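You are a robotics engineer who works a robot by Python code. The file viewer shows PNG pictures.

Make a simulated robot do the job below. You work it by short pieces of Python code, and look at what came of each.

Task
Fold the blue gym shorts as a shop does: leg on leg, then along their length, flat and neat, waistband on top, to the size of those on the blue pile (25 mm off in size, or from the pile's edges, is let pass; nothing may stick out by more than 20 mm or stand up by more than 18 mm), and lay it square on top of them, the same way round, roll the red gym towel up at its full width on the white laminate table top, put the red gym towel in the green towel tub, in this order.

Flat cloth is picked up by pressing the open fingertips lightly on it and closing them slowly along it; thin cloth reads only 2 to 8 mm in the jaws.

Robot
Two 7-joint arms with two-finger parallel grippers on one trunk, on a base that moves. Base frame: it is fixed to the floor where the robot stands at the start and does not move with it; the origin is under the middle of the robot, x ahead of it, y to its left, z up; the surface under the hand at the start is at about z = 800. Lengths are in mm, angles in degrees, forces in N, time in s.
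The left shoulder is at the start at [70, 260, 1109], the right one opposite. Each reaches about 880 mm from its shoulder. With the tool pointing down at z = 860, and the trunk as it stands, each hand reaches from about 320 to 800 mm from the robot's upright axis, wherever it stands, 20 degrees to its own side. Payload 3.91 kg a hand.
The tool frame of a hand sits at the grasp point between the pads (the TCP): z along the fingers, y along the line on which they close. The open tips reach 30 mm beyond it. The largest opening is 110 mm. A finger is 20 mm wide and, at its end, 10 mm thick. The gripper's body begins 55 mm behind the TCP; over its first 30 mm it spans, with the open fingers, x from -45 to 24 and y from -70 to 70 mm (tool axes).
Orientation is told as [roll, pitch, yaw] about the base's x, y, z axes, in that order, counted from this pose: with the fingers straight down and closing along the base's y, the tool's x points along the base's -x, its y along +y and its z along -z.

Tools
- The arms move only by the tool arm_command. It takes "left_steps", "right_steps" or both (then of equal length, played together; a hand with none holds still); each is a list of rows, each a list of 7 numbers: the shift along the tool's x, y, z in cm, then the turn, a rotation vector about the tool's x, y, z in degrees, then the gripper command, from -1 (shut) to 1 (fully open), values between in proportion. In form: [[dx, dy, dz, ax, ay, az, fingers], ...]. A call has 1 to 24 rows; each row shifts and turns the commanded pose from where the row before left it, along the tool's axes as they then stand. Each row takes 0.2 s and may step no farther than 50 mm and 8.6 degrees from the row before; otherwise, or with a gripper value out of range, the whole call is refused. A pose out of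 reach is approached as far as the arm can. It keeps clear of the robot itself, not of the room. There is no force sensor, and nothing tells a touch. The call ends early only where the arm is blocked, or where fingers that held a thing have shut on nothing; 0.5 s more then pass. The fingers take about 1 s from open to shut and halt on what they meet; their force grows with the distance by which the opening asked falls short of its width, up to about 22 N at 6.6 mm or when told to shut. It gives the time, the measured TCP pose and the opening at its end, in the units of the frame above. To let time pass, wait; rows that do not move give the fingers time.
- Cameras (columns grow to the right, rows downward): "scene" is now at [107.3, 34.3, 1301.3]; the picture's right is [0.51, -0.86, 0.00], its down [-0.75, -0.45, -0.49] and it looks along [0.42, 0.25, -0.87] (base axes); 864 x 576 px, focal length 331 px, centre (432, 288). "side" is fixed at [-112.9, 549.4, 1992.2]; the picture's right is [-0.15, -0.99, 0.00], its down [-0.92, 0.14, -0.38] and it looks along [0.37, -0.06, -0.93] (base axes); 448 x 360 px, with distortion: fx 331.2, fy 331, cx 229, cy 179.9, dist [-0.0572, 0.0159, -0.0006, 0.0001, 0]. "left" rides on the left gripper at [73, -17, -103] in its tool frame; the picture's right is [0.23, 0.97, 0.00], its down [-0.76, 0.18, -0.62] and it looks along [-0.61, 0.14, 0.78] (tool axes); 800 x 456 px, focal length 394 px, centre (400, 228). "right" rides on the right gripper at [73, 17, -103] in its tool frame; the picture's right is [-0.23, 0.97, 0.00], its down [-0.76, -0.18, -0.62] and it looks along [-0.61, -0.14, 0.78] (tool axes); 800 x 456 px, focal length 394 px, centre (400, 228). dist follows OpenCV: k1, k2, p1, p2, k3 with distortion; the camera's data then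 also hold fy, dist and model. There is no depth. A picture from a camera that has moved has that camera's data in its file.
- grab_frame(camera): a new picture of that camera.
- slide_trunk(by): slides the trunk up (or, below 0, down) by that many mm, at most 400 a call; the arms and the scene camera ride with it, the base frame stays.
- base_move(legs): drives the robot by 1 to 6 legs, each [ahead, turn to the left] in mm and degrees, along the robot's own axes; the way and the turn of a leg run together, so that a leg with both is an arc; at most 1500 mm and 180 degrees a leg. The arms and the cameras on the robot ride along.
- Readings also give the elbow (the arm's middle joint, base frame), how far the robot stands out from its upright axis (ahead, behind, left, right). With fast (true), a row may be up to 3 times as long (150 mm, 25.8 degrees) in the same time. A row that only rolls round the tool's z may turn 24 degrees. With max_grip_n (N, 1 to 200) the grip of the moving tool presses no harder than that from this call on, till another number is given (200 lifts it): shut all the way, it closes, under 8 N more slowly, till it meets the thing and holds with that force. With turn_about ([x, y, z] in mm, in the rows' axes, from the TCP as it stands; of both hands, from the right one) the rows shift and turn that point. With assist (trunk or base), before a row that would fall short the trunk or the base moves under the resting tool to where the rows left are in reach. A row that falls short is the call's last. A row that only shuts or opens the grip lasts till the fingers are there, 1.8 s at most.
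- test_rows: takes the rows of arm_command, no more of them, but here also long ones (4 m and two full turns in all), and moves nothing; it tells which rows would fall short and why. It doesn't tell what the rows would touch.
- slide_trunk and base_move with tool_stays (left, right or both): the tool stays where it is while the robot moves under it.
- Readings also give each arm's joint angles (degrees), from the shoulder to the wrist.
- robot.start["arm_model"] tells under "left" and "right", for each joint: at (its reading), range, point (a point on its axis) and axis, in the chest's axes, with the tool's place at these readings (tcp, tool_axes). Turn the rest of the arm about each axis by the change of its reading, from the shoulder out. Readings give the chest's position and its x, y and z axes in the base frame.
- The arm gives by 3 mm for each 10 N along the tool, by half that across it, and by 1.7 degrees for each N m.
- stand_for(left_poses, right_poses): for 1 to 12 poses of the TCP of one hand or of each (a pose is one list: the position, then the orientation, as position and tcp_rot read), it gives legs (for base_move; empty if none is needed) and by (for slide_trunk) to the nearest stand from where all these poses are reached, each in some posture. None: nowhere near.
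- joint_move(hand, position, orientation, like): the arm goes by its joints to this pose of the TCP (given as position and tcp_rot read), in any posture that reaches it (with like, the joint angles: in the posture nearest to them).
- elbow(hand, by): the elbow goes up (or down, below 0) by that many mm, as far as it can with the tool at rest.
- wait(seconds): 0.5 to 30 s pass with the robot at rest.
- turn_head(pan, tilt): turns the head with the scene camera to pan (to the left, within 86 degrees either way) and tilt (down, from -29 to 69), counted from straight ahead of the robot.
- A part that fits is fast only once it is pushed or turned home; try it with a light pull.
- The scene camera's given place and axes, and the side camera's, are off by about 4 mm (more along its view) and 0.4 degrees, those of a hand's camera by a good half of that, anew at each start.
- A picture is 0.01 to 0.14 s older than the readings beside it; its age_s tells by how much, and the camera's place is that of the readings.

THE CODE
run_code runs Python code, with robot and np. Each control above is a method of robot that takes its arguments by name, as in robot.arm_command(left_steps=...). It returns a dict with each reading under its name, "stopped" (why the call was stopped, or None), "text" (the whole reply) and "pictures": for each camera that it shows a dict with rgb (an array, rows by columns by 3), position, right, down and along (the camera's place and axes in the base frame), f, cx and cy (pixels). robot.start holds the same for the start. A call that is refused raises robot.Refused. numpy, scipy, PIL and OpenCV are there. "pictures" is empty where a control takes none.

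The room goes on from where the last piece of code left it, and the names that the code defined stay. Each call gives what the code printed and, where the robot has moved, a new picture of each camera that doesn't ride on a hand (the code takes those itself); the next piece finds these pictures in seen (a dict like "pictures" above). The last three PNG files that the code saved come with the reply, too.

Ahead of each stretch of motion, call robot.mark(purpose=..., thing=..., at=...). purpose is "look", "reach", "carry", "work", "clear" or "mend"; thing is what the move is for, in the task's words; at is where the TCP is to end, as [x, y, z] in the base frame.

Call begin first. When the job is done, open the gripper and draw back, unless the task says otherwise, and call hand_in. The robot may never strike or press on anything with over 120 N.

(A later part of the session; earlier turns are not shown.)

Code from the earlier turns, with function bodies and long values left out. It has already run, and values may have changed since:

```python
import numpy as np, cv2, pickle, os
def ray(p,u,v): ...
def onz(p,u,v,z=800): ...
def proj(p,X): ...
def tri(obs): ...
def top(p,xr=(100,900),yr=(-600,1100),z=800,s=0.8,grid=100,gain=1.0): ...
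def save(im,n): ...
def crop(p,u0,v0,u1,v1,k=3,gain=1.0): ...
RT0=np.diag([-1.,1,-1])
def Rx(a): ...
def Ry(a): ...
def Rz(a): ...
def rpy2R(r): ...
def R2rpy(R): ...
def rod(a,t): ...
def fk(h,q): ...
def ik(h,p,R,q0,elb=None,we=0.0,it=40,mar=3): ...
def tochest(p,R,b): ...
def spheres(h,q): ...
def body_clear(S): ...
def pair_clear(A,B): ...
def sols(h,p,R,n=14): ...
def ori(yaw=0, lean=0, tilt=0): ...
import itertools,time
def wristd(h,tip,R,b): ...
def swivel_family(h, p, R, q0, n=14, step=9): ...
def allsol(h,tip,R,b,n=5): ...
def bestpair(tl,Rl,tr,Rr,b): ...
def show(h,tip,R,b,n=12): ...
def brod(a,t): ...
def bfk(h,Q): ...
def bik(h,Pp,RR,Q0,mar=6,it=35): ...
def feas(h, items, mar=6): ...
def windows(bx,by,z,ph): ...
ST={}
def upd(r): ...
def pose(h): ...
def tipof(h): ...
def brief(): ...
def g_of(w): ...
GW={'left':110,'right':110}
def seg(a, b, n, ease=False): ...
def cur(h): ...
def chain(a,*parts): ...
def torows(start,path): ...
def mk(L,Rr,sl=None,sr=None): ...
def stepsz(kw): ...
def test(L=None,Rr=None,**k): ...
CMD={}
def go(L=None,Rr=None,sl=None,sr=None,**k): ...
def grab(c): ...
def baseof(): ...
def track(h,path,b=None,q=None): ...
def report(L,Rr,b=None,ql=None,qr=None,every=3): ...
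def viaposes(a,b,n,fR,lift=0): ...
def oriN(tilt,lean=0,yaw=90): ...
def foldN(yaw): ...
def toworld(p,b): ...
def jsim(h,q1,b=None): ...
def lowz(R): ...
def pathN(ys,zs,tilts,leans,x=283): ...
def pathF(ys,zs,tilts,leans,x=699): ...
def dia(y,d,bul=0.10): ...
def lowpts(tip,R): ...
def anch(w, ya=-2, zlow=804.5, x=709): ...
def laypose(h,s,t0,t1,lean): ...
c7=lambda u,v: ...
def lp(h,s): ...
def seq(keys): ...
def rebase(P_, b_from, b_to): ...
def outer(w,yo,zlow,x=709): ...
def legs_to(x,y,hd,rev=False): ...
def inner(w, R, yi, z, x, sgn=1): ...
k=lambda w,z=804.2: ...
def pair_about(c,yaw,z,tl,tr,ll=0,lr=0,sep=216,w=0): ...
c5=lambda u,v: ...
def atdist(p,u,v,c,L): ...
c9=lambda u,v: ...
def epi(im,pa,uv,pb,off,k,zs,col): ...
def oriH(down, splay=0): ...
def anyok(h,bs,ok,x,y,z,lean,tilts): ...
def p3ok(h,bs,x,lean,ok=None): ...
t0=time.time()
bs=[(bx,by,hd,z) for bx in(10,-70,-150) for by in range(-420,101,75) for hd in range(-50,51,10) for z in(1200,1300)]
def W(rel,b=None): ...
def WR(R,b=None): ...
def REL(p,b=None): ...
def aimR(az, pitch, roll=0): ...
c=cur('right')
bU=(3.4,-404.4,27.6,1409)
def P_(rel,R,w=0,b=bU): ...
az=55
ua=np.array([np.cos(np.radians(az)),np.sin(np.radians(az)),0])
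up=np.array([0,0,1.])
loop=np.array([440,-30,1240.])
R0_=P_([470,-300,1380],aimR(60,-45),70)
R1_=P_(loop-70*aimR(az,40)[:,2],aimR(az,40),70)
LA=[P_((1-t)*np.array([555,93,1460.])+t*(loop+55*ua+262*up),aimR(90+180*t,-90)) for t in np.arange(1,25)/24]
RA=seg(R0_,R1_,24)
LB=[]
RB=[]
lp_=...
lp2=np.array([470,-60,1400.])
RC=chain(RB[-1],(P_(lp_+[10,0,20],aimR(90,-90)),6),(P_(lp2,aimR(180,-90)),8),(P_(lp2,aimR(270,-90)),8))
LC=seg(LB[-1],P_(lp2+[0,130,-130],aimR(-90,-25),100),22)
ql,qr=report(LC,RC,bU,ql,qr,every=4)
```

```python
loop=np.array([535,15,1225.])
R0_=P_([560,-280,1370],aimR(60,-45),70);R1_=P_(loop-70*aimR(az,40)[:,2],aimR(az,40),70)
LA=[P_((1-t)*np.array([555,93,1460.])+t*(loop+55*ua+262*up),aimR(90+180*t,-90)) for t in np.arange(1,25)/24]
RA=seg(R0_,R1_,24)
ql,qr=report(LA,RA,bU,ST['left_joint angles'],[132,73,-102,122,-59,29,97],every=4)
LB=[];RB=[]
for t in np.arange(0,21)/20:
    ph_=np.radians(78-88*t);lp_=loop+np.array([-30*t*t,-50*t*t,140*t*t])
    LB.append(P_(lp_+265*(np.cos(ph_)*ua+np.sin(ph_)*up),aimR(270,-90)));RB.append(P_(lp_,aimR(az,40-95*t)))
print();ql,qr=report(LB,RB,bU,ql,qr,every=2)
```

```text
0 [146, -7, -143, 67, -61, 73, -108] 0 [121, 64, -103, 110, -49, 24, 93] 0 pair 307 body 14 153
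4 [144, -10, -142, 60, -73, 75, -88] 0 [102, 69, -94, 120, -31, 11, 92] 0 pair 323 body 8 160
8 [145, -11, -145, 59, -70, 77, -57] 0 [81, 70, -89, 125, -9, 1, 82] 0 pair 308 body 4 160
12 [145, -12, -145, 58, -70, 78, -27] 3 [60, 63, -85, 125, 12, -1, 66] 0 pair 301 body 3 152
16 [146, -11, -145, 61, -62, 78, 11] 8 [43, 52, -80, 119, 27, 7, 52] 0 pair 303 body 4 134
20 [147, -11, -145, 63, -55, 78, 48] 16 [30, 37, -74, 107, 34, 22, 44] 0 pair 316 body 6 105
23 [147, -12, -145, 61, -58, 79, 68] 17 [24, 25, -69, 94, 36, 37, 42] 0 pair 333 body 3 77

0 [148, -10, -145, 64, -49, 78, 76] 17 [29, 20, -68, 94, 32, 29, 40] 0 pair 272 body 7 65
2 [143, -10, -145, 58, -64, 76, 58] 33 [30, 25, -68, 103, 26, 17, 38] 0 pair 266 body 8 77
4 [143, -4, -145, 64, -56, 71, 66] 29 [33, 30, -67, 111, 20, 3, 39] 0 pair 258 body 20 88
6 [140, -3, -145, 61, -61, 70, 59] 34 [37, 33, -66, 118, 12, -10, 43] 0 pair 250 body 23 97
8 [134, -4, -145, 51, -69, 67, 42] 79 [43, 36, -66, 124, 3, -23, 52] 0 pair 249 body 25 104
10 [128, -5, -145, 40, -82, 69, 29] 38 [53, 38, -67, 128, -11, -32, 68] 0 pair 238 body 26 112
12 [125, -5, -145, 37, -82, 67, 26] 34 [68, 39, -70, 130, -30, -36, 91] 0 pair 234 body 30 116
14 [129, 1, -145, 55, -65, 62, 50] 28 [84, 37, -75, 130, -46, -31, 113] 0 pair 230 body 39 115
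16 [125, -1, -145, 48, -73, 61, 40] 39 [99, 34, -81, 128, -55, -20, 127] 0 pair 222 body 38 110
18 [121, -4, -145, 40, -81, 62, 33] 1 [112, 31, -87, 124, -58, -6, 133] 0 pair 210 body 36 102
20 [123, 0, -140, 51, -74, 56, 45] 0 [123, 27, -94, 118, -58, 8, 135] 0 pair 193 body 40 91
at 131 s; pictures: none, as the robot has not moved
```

```python
loop=np.array([530,15,1185.])
def Ltilt(yaw,t): return Ry(-t)@aimR(yaw,-90)
R0_=P_([560,-280,1370],aimR(60,-45),70);R1_=P_(loop-70*aimR(az,40)[:,2],aimR(az,40),70)
LA=[P_((1-t)*np.array([555,93,1460.])+t*(loop+55*ua+262*up),Ltilt(90+180*t,20*t)) for t in np.arange(1,25)/24]
RA=seg(R0_,R1_,24)
ql,qr=report(LA,RA,bU,ST['left_joint angles'],[132,73,-102,122,-59,29,97],every=4)
LB=[];RB=[]
for t in np.arange(0,21)/20:
    ph_=np.radians(78-88*t);lp_=loop+np.array([-25*t*t,-50*t*t,170*t*t])
    LB.append(P_(lp_+265*(np.cos(ph_)*ua+np.sin(ph_)*up),Ltilt(270,20+10*np.sin(np.pi*t))));RB.append(P_(lp_,aimR(az,40-95*t)))
print();ql,qr=report(LB,RB,bU,ql,qr,every=4)
```

```text
0 [146, -6, -141, 68, -62, 71, -107] 0 [121, 64, -103, 110, -48, 24, 93] 0 pair 307 body 15 153
4 [146, -4, -134, 70, -67, 63, -77] 0 [101, 70, -94, 120, -30, 11, 91] 0 pair 323 body 20 160
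8 [146, -2, -130, 74, -66, 57, -42] 0 [79, 70, -90, 125, -8, 1, 80] 0 pair 307 body 24 160
12 [146, 0, -127, 78, -65, 52, -8] 0 [57, 63, -86, 124, 14, 0, 63] 0 pair 301 body 27 151
16 [146, 1, -124, 81, -64, 47, 25] 0 [40, 51, -81, 116, 29, 10, 50] 0 pair 305 body 30 131
20 [146, 2, -122, 84, -64, 41, 58] 0 [28, 36, -74, 101, 35, 27, 44] 0 pair 320 body 31 101
23 [146, 3, -121, 86, -64, 38, 83] 0 [21, 23, -68, 87, 37, 43, 43] 0 pair 337 body 32 71

0 [146, 3, -121, 87, -63, 38, 84] 0 [26, 18, -67, 88, 33, 36, 41] 0 pair 276 body 33 60
4 [142, 11, -122, 92, -63, 25, 80] 0 [29, 29, -67, 106, 20, 9, 37] 0 pair 267 body 51 85
8 [137, 17, -122, 93, -63, 15, 75] 0 [38, 35, -66, 121, 5, -19, 47] 0 pair 255 body 65 102
12 [132, 20, -121, 92, -63, 11, 71] 0 [62, 39, -69, 129, -26, -36, 83] 0 pair 226 body 74 114
16 [128, 20, -122, 89, -63, 12, 68] 0 [95, 34, -80, 129, -55, -23, 125] 0 pair 200 body 75 111
20 [126, 16, -123, 85, -63, 18, 69] 0 [122, 27, -93, 118, -59, 7, 135] 0 pair 175 body 68 91
at 131 s; pictures: none, as the robot has not moved
```

```python
robot.mark(purpose="mend",thing="blue gym shorts",at=W([560,-280,1390]).tolist())
upd(robot.slide_trunk(by=290));brief()
c=cur('right')
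RA=chain(c,((c[0]+[0,0,2],c[1],45),3),((c[0]+Rz(27.6)@np.array([0,-15,25]),c[1],60),2))
RA+=seg(RA[-1],(W([560,-280,1350]),WR(aimR(60,-45)),70),10,True)
t=test(None,RA);assert 'every row' in t['text']
r=go(None,RA)
import time;time.sleep(1.5)
S24=grab('scene');D24=grab('side');R24=grab('right')
save(crop(S24,60,0,460,400,3,1.7),'c1.png');save(crop(D24,330,0,448,170,6,2.2),'c2.png');save(crop(R24,0,0,800,456,1.3,1.5),'c3.png')
```

```text
t 135.0 stopped None base [3.4, -404.4, 27.6] chest z 1398.6
  left tip [ 451.5  -64.7 1449. ] rot [-0.2, -0.1, 117.6] w 6.6 q [147.9, -6.2, -144.5, 70.2, -54.0, 72.8, -109.0]
  right tip [ 553.5 -256.7 1448.6] rot [-0.2, -0.2, 117.7] w 11.0 q [144.5, -3.0, -138.8, 66.3, -73.3, 68.5, 54.2]
right_steps 15 max mm 25.8 max deg 6.6
every row is in reach
right tip - aim [-1.3 -0.8  1.1]
t 139.4 stopped None base [3.4, -404.4, 27.6] chest z 1399.0
  left tip [ 451.5  -64.9 1450. ] rot [-0.3, -0.2, 117.6] w 6.7 q [147.9, -6.3, -144.6, 70.0, -54.0, 72.9, -109.1]
  right tip [ 628.1 -393.8 1351.1] rot [0.2, -44.9, 87.2] w 70.1 q [125.2, 61.4, -107.3, 107.0, -50.6, 26.6, 91.7]
at 141 s; pictures: scene, side, c1.png, c2.png, c3.png
```

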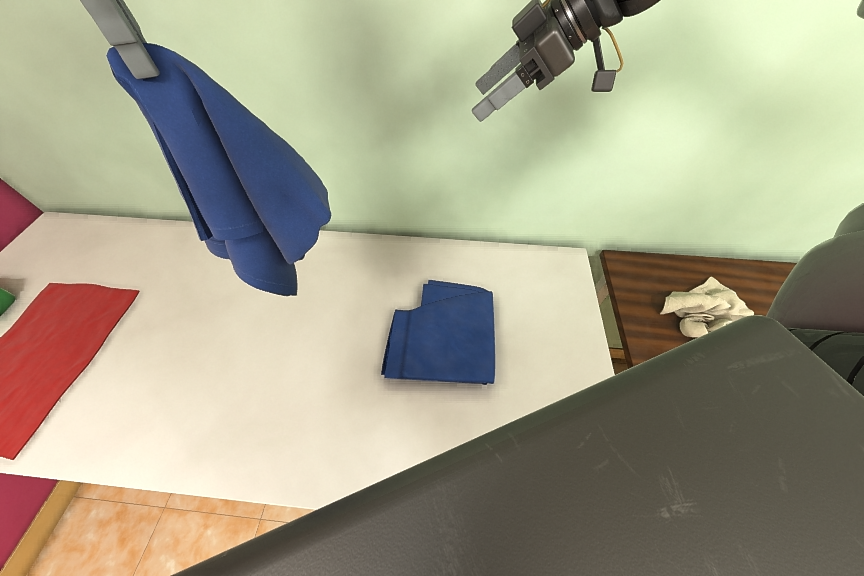

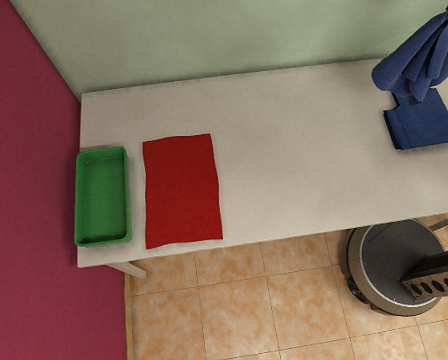

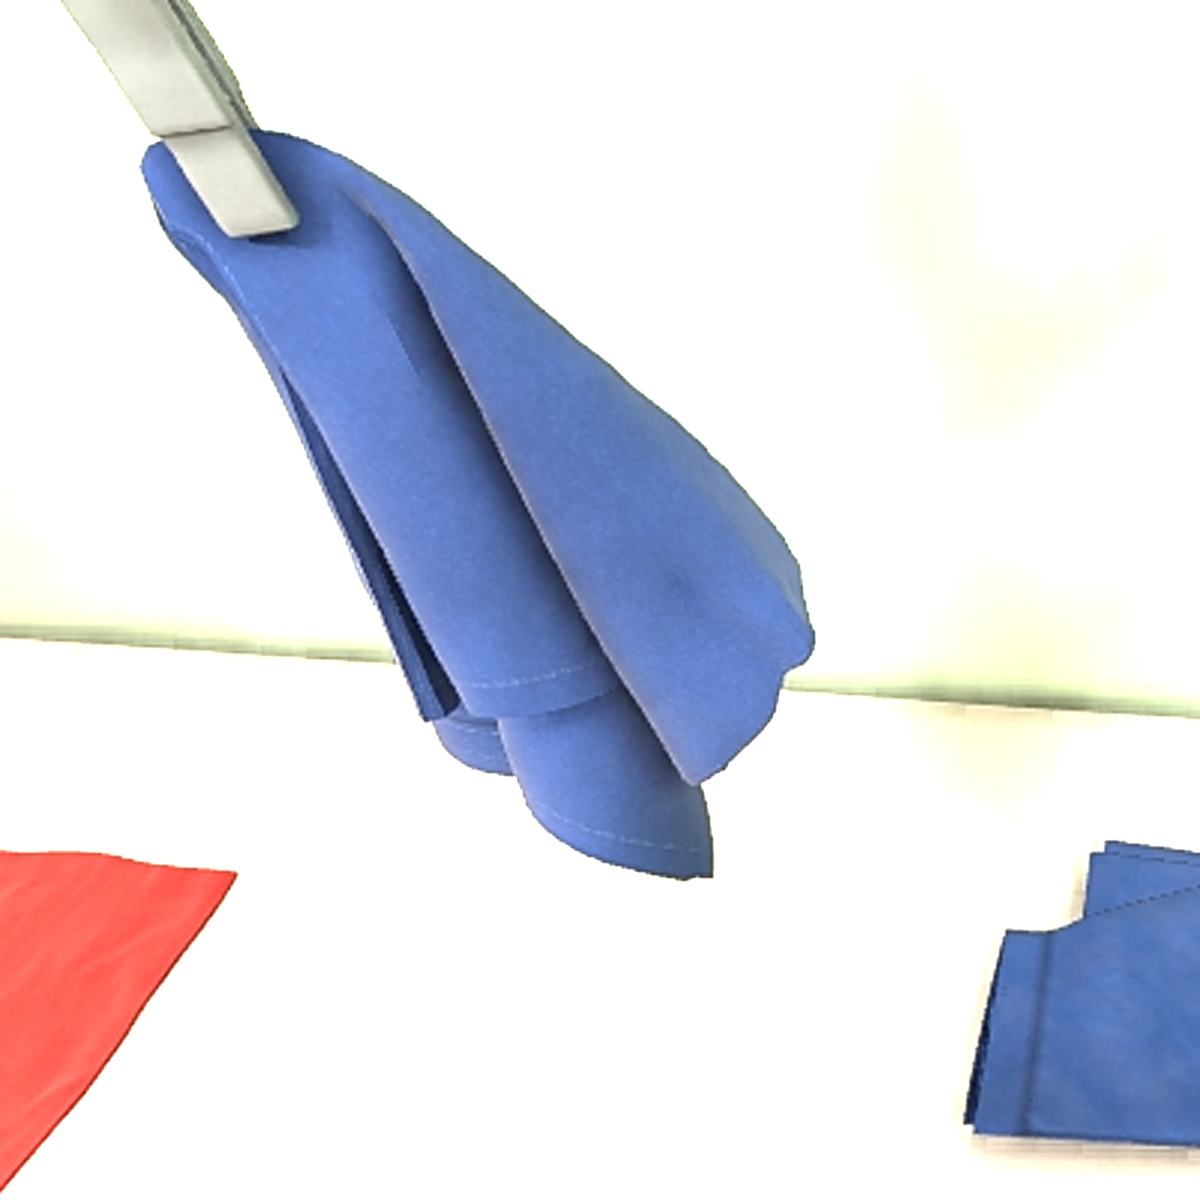

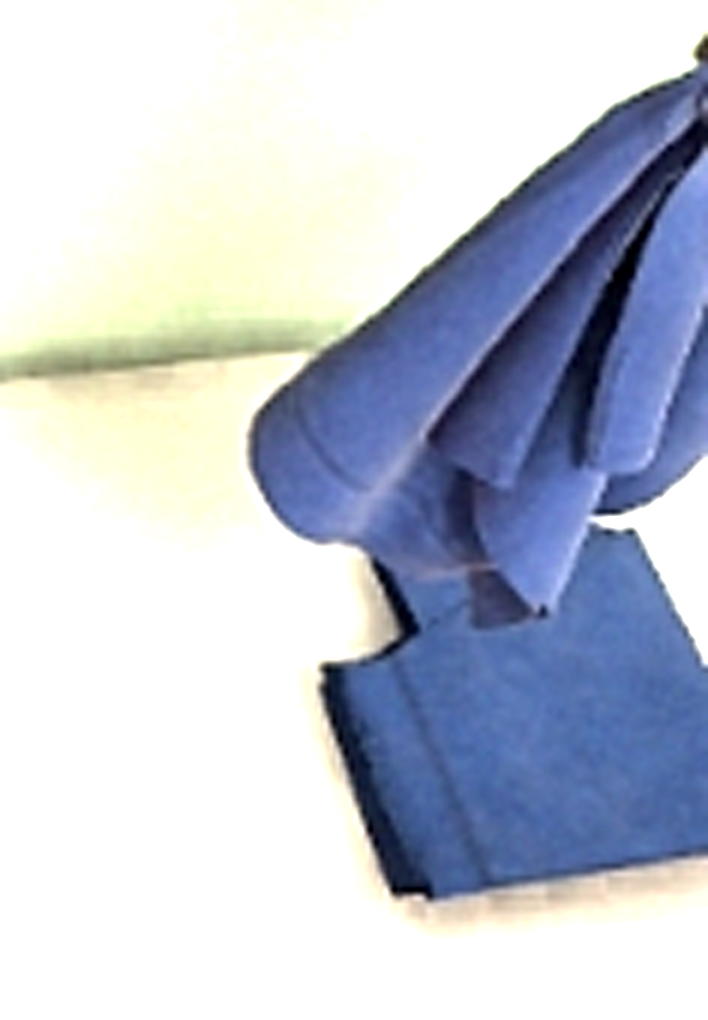

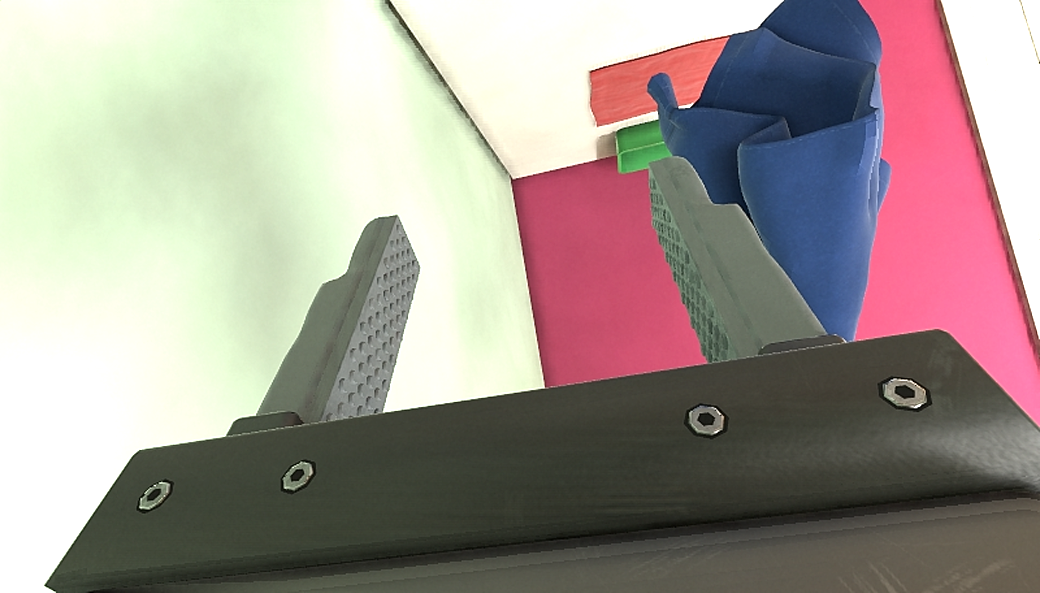

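```python
import inspect
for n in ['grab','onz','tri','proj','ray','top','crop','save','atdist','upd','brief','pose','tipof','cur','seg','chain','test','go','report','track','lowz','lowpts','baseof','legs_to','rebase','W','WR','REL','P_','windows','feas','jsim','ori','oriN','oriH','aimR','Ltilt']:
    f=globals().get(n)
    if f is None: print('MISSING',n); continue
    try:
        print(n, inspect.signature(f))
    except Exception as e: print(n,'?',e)
print(loop,az,ua,up,bU)
print(brief())
ps=grab('scene'); pr=grab('right'); pl=grab('left')
save(ps['rgb'],'a_scene.png'); save(pr['rgb'],'a_right.png'); save(pl['rgb'],'a_left.png')
```

```text
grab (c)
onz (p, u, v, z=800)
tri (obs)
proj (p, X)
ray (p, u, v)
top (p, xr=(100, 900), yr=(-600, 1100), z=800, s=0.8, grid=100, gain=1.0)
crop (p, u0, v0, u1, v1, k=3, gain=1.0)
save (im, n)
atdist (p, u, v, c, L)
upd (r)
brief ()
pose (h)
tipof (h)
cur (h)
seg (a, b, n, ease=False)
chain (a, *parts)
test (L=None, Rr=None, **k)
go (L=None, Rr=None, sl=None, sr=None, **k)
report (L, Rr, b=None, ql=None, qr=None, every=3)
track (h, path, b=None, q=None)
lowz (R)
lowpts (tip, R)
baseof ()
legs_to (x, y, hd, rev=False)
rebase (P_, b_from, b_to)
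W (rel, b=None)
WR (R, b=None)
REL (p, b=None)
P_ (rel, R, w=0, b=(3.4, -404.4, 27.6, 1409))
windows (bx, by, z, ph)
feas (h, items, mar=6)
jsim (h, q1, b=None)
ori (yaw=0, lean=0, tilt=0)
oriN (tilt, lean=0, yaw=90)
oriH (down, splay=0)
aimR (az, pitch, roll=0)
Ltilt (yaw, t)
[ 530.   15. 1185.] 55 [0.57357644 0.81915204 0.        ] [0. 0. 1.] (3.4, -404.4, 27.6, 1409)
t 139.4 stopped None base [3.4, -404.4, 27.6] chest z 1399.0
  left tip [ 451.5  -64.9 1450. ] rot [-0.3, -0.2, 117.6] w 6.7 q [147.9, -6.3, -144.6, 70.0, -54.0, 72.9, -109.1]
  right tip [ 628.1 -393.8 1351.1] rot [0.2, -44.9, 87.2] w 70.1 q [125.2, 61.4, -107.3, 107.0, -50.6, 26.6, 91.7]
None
at 142 s; pictures: a_scene.png, a_right.png, a_left.png
```

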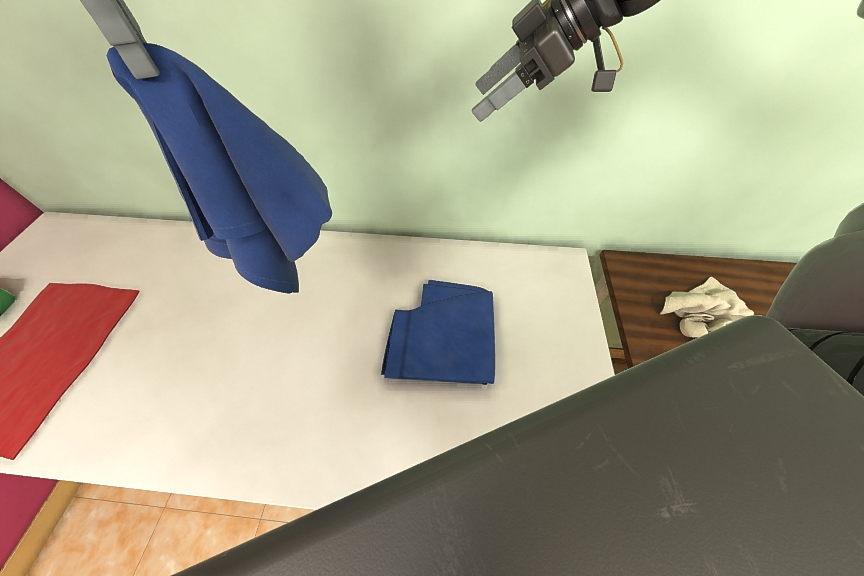

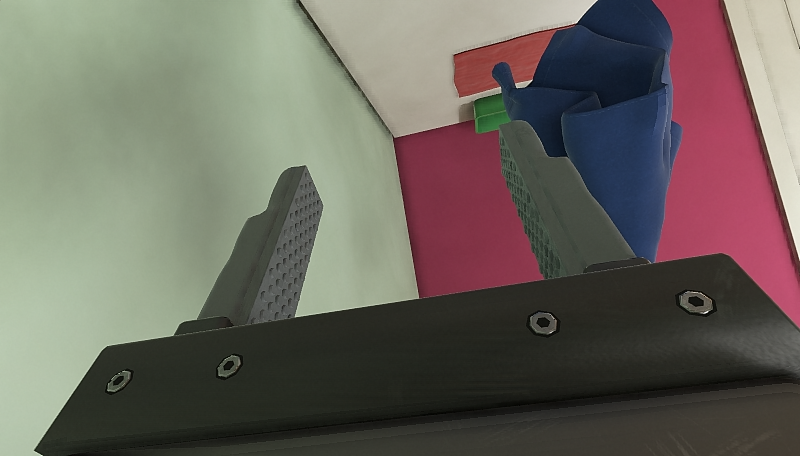

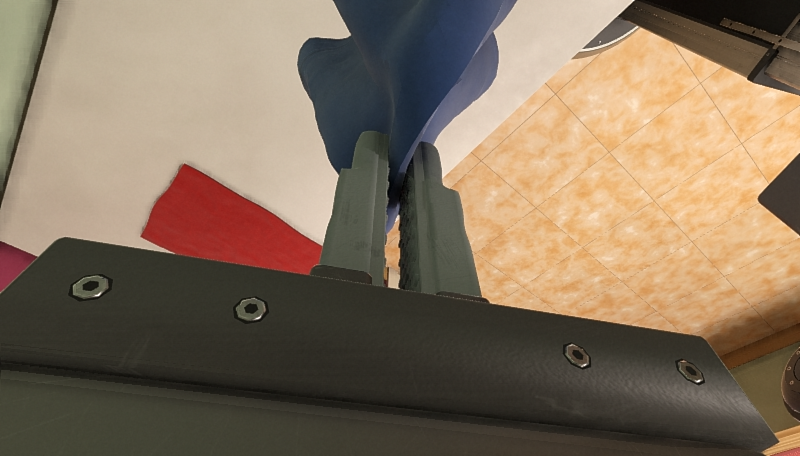

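```python
print(CMD)
print(aimR(0,0)); print(aimR(90,-90)); print(Ltilt(270,20)); print(aimR(55,40))
pd=grab('side'); save(crop(pd,100,0,448,300,3),'a_side.png')
save(crop(pr,470,0,720,280,3,1.6),'a_right.png')
save(crop(ps,90,20,360,310,3,1.6),'a_scene.png')
```

```text
{'left': (array([ 452.15645521,  -64.85376764, 1160.        ]), array([[ 0.46329604, -0.88620358,  0.        ],
       [-0.88620358, -0.46329604,  0.        ],
       [ 0.        ,  0.        , -1.        ]]), 0), 'right': (array([ 629.3968942 , -393.09122252, 1350.        ]), array([[-0.02961056, -0.99912283,  0.02961056],
       [-0.70648653,  0.04187565,  0.70648653],
       [-0.70710678,  0.        , -0.70710678]]), np.float64(70.0))}
[[-2.22044605e-16  0.00000000e+00  1.00000000e+00]
 [ 0.00000000e+00  1.00000000e+00  0.00000000e+00]
 [-1.00000000e+00  0.00000000e+00 -2.22044605e-16]]
[[-2.22044605e-16 -1.00000000e+00  0.00000000e+00]
 [-1.00000000e+00  2.22044605e-16  0.00000000e+00]
 [ 0.00000000e+00  0.00000000e+00 -1.00000000e+00]]
[[ 2.08653677e-16  9.39692621e-01  3.42020143e-01]
 [ 1.00000000e+00 -2.22044605e-16  0.00000000e+00]
 [ 7.59437276e-17  3.42020143e-01 -9.39692621e-01]]
[[ 0.36868783 -0.81915204  0.43938504]
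 [ 0.52654078  0.57357644  0.62750687]
 [-0.76604444  0.          0.64278761]]
at 142 s; pictures: a_side.png, a_right.png, a_scene.png
```

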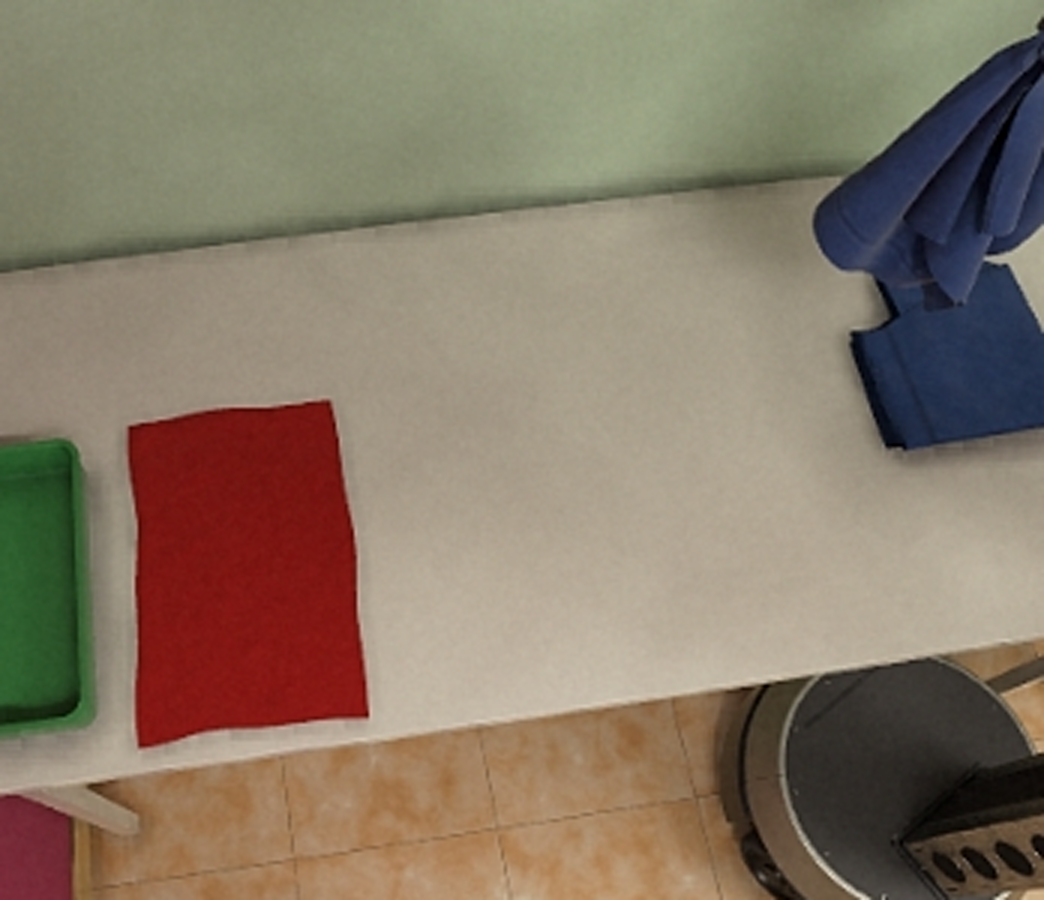

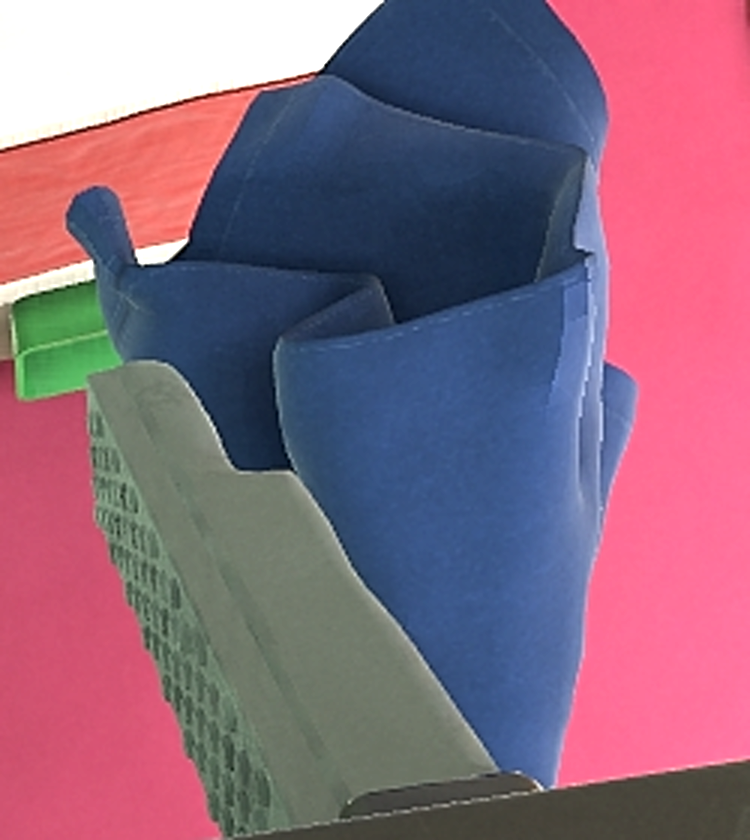

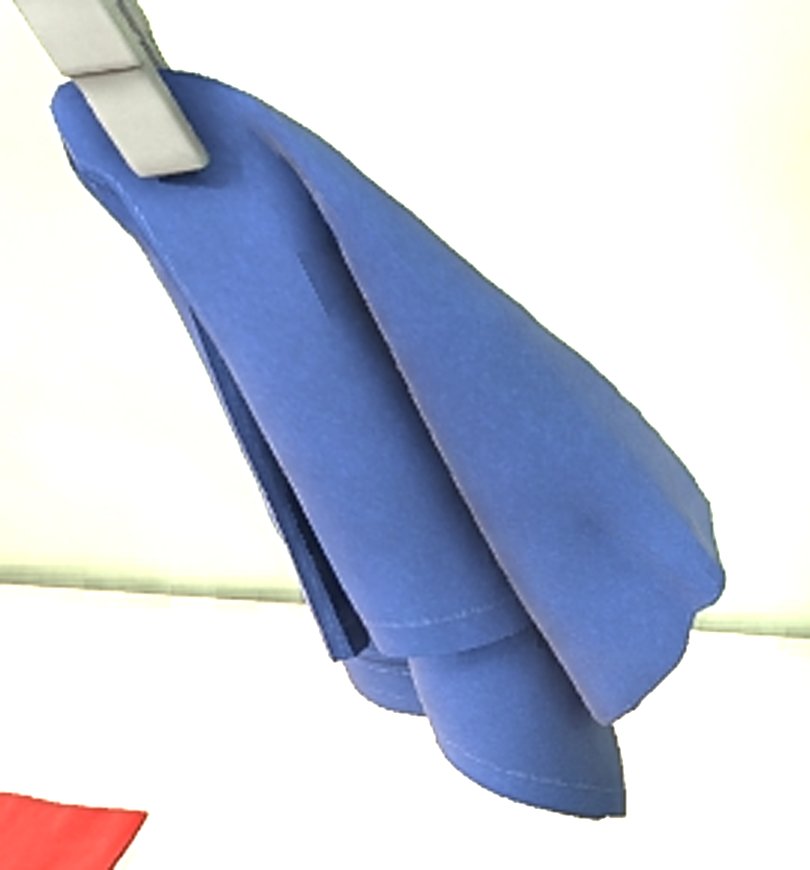

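```python
print(REL(tipof('left')),REL(tipof('right')),GW)
```

```text
[ 554.37262713   93.23696881 1450.000594  ] [ 558.52831287 -280.08022795 1351.14993433] {'left': 0, 'right': np.float64(70.0)}
at 142 s; pictures: none, as the robot has not moved
```

```python
l0=REL(tipof('left'))
l1=loop+55*ua+262*up
n=24
s=np.arange(1,n+1)/n; s=0.7*s+0.3*(3*s*s-2*s**3)
Lp=[P_(l0*(1-t)+l1*t,Ltilt(90+180*t,20*t),0) for t in s]
Rg=aimR(55,40)
r1=loop-130*Rg[:,2]
r0=REL(tipof('right'))
Rp=[P_(r0*(1-t)+r1*t+np.array([0,-50,0])*np.sin(np.pi*t),aimR(60-5*t,-45+85*t),70) for t in s]
report(Lp,Rp)
test(Lp,Rp)
print(r1)
```

```text
0 [146, -6, -140, 67, -65, 71, -112] 0 [122, 64, -104, 109, -49, 25, 91] 0 pair 316 body 15 153
3 [146, -5, -136, 68, -68, 66, -92] 0 [109, 71, -97, 115, -39, 19, 90] 0 pair 348 body 18 162
6 [146, -3, -133, 71, -66, 62, -65] 0 [93, 76, -93, 120, -22, 14, 84] 0 pair 367 body 21 167
9 [146, -2, -130, 74, -66, 57, -37] 0 [74, 77, -92, 122, -1, 11, 75] 0 pair 370 body 24 167
12 [147, 0, -128, 77, -65, 53, -8] 0 [56, 71, -91, 120, 20, 13, 64] 0 pair 371 body 26 162
15 [147, 1, -125, 80, -64, 48, 20] 0 [40, 60, -87, 115, 34, 19, 55] 0 pair 371 body 28 148
18 [147, 1, -123, 82, -64, 45, 46] 0 [29, 48, -80, 105, 40, 28, 49] 0 pair 375 body 30 126
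21 [147, 2, -122, 84, -64, 41, 69] 0 [20, 34, -73, 94, 42, 41, 47] 0 pair 383 body 31 98
23 [147, 2, -121, 85, -64, 40, 82] 0 [17, 26, -68, 86, 41, 49, 46] 0 pair 390 body 31 79
left_steps 24 max mm 1.6 max deg 8.7
right_steps 24 max mm 20.0 max deg 4.1
every row is in reach
[ 472.87994457  -66.57589331 1101.43761074]
at 142 s; pictures: scene, side
```

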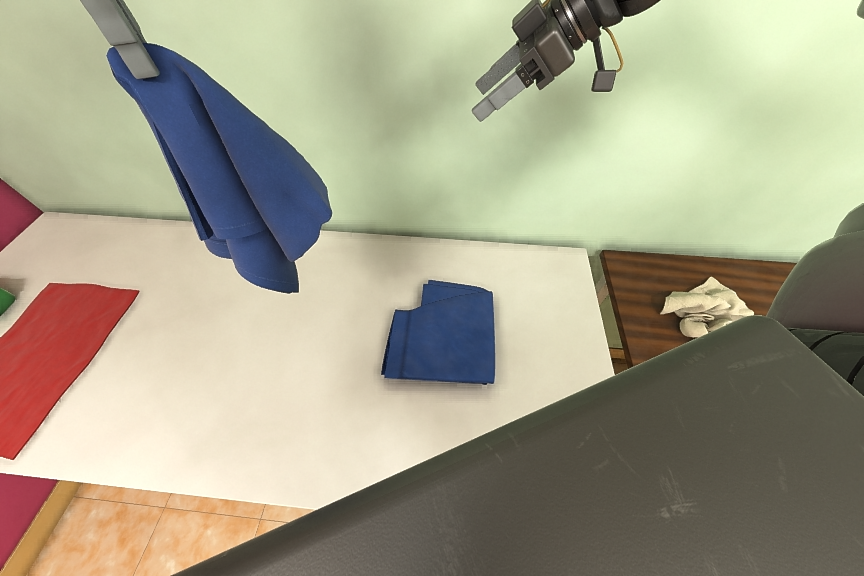

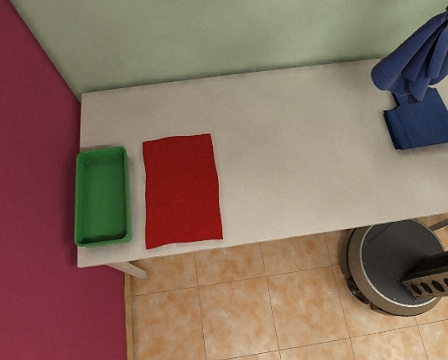

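```python
s=np.arange(1,n+1)/n; s=0.8*s+0.2*(3*s*s-2*s**3)
Lp=[P_(l0*(1-t)+l1*t,Ltilt(90+180*t,20*t),0) for t in s]
r1=loop-140*Rg[:,2]
Rp=[P_(r0*(1-t)+r1*t+np.array([0,-50,0])*np.sin(np.pi*t),aimR(60-5*t,-45+85*t),70) for t in s]
robot.mark(purpose='mend',thing='blue gym shorts: waistband',at=[float(x) for x in Rp[-1][0]-30*Rp[-1][1][:,2]])
r=go(Lp,Rp)
ps=grab('scene'); pr=grab('right'); pl=grab('left')
save(crop(ps,60,0,460,400,2,1.5),'a_scene.png'); save(crop(pr,0,0,800,456,1,1.4),'a_right.png'); save(pl['rgb'],'a_left.png')
```

```text
left tip - aim [0.5 0.2 0.7]
right tip - aim [-0.3  0.1 -0.5]
t 147.1 stopped None base [3.4, -404.4, 27.6] chest z 1398.9
  left tip [ 473.7  -90.8 1447.7] rot [19.8, -0.1, -62.4] w 6.4 q [144.3, 2.9, -116.1, 82.9, -70.6, 37.1, 78.5]
  right tip [ 452.  -251.9 1094.5] rot [-179.8, -50.1, -97.3] w 70.1 q [26.9, 26.5, -90.5, 79.5, 68.2, 42.8, 60.5]
at 148 s; pictures: scene, side, a_scene.png, a_right.png, a_left.png
```

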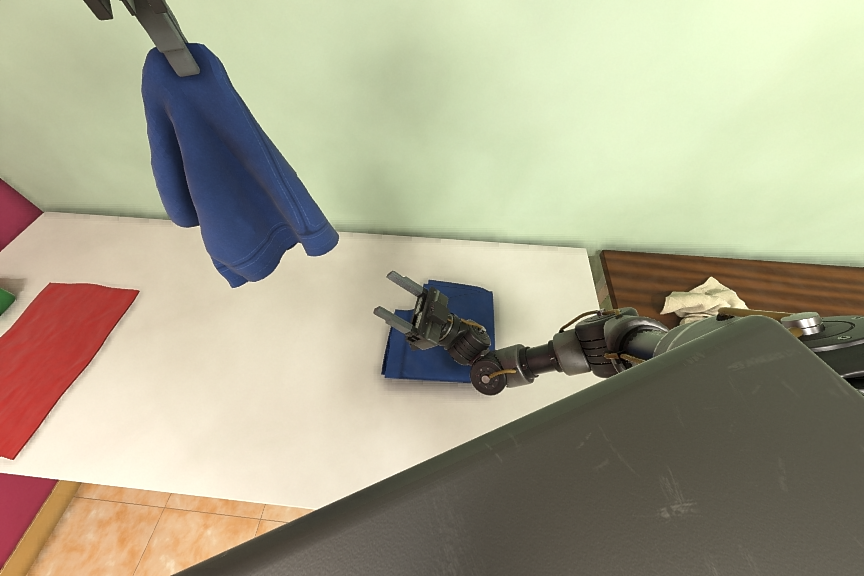

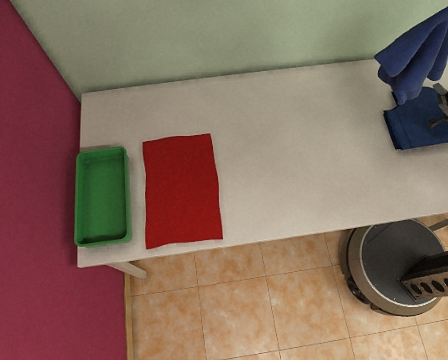

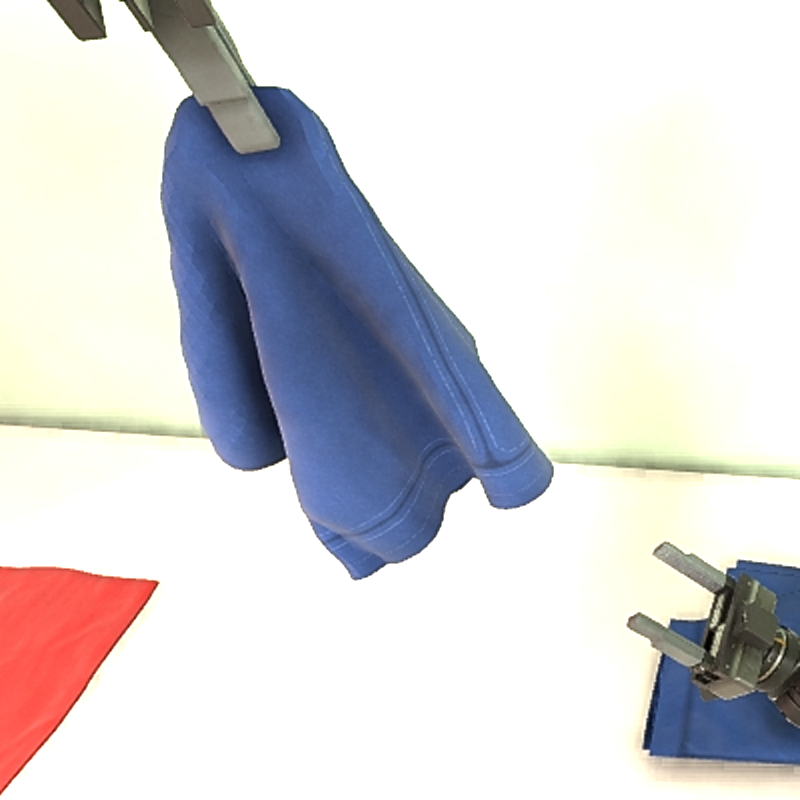

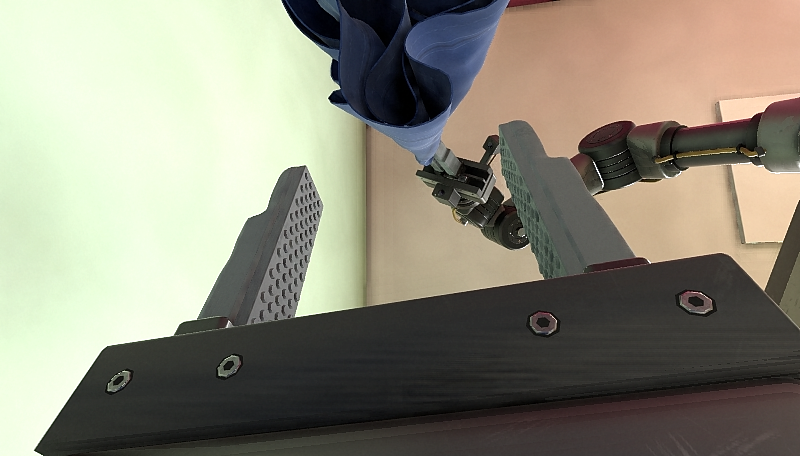

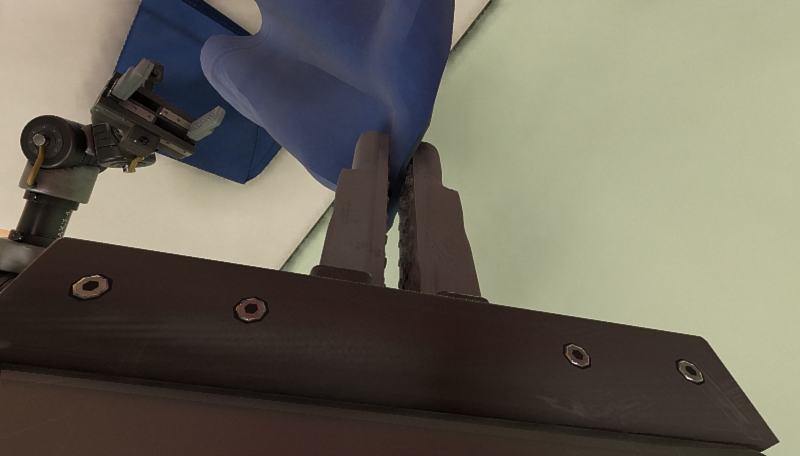

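```python
save(crop(pr,270,0,530,180,5,1.8),'a_right.png')
save(crop(ps,200,150,370,300,6,1.7),'a_scene.png')
save(crop(pl,180,0,460,200,4,1.8),'a_left.png')
```

```text
at 148 s; pictures: a_right.png, a_scene.png, a_left.png
```

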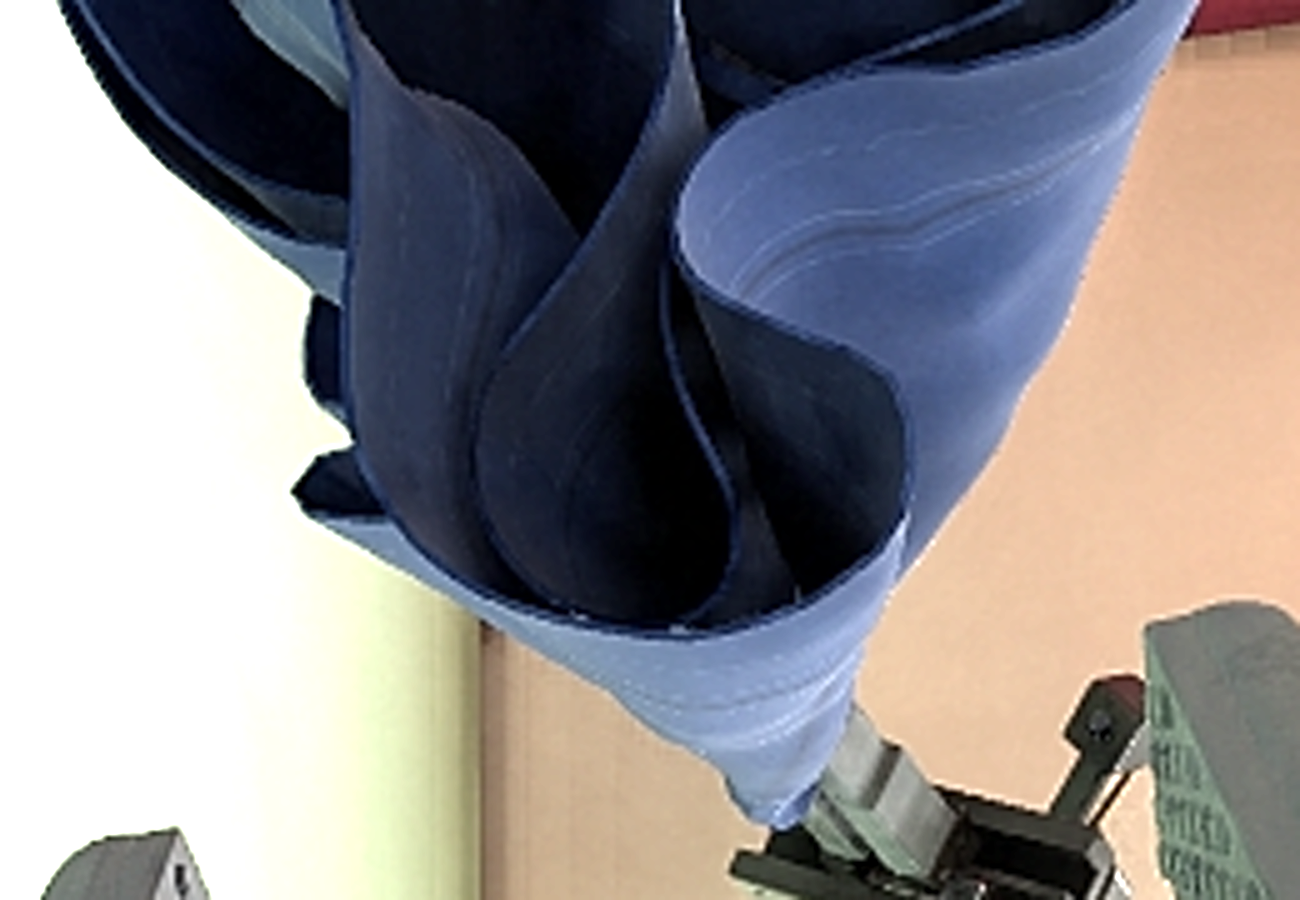

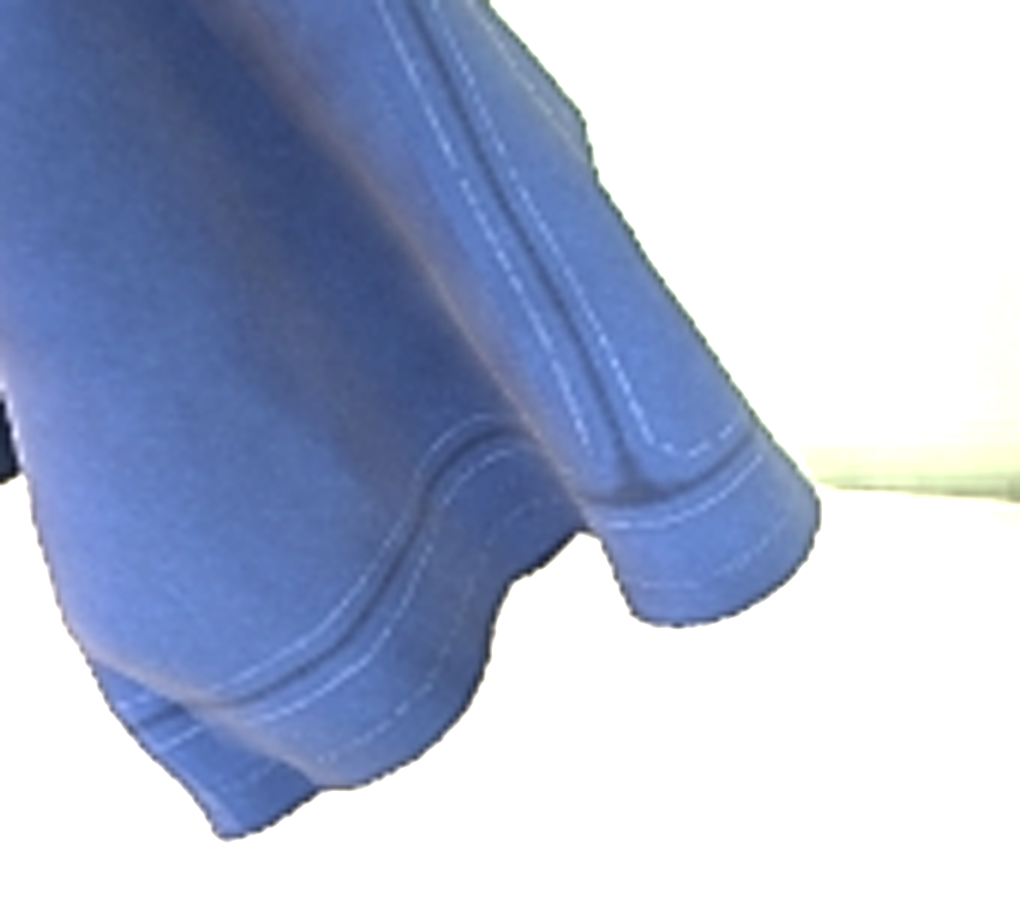

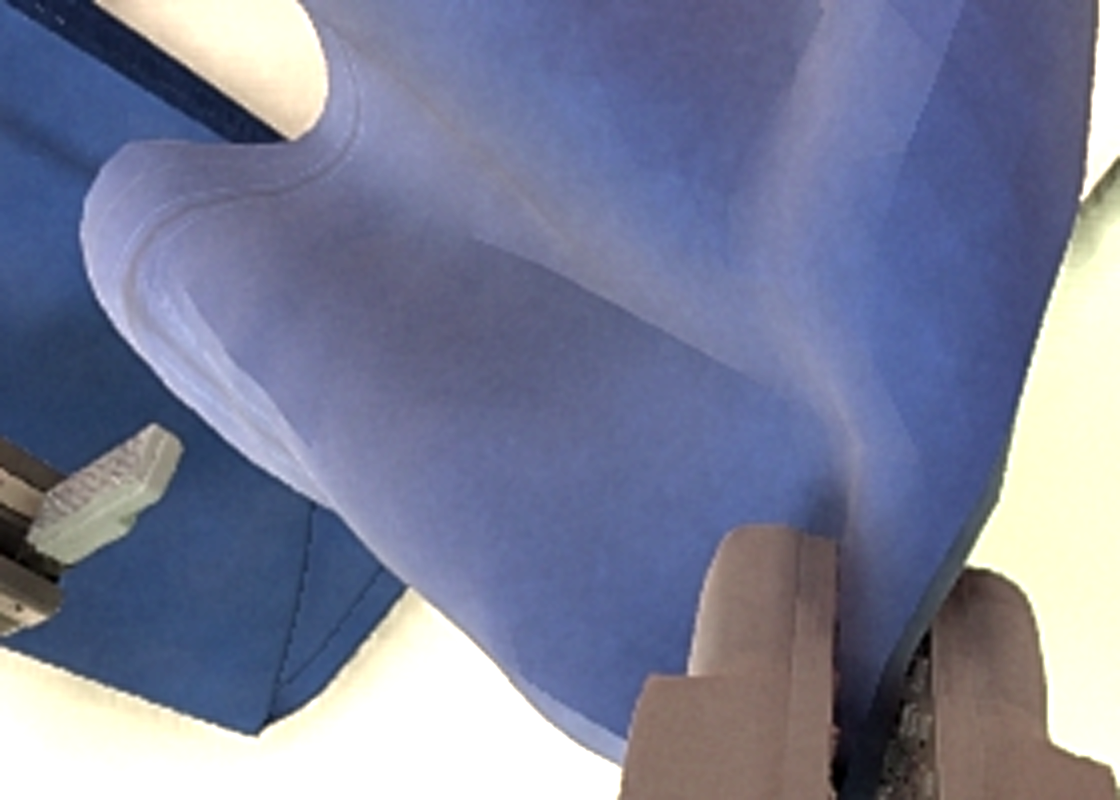

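```python
def epi(im,pa,u,v,pb,box,k,d0=200,d1=700,col=(255,255,0),step=20):
    o,d=ray(pa,u,v)
    ds=np.arange(d0,d1,2.)
    uv=proj(pb,o+ds[:,None]*d)
    pts=((uv-[box[0],box[1]])*k).astype(np.int32)
    cv2.polylines(im,[pts],False,col,1)
    for dd,pt in zip(ds,pts):
        if dd%step==0: cv2.circle(im,tuple(int(x) for x in pt),2,col,-1); cv2.putText(im,str(int(dd)),(int(pt[0])+3,int(pt[1])),0,0.35,col,1)
    return im
box=(300,20,490,170);k=6
im=crop(pr,*box,k,1.8)
sp=[(313.3,254.2),(305,231.7),(325,251.5),(336,238),(305,252),(296.5,238.8),(284,247.5)]
cols=[(255,255,0),(255,0,0),(0,255,0),(0,255,255),(255,0,255),(255,128,0),(255,255,255)]
for (u,v),c in zip(sp,cols): epi(im,ps,u,v,pr,box,k,col=c)
save(im,'a_right.png')
im2=crop(ps,270,200,350,270,12,1.7)
for (u,v),c in zip(sp,cols): cv2.circle(im2,(int((u-270)*12),int((v-200)*12)),4,c,-1)
save(im2,'a_scene.png')
save(crop(pr,380,90,470,170,12,1.5),'a_left.png')
```

```text
at 148 s; pictures: a_right.png, a_scene.png, a_left.png
```

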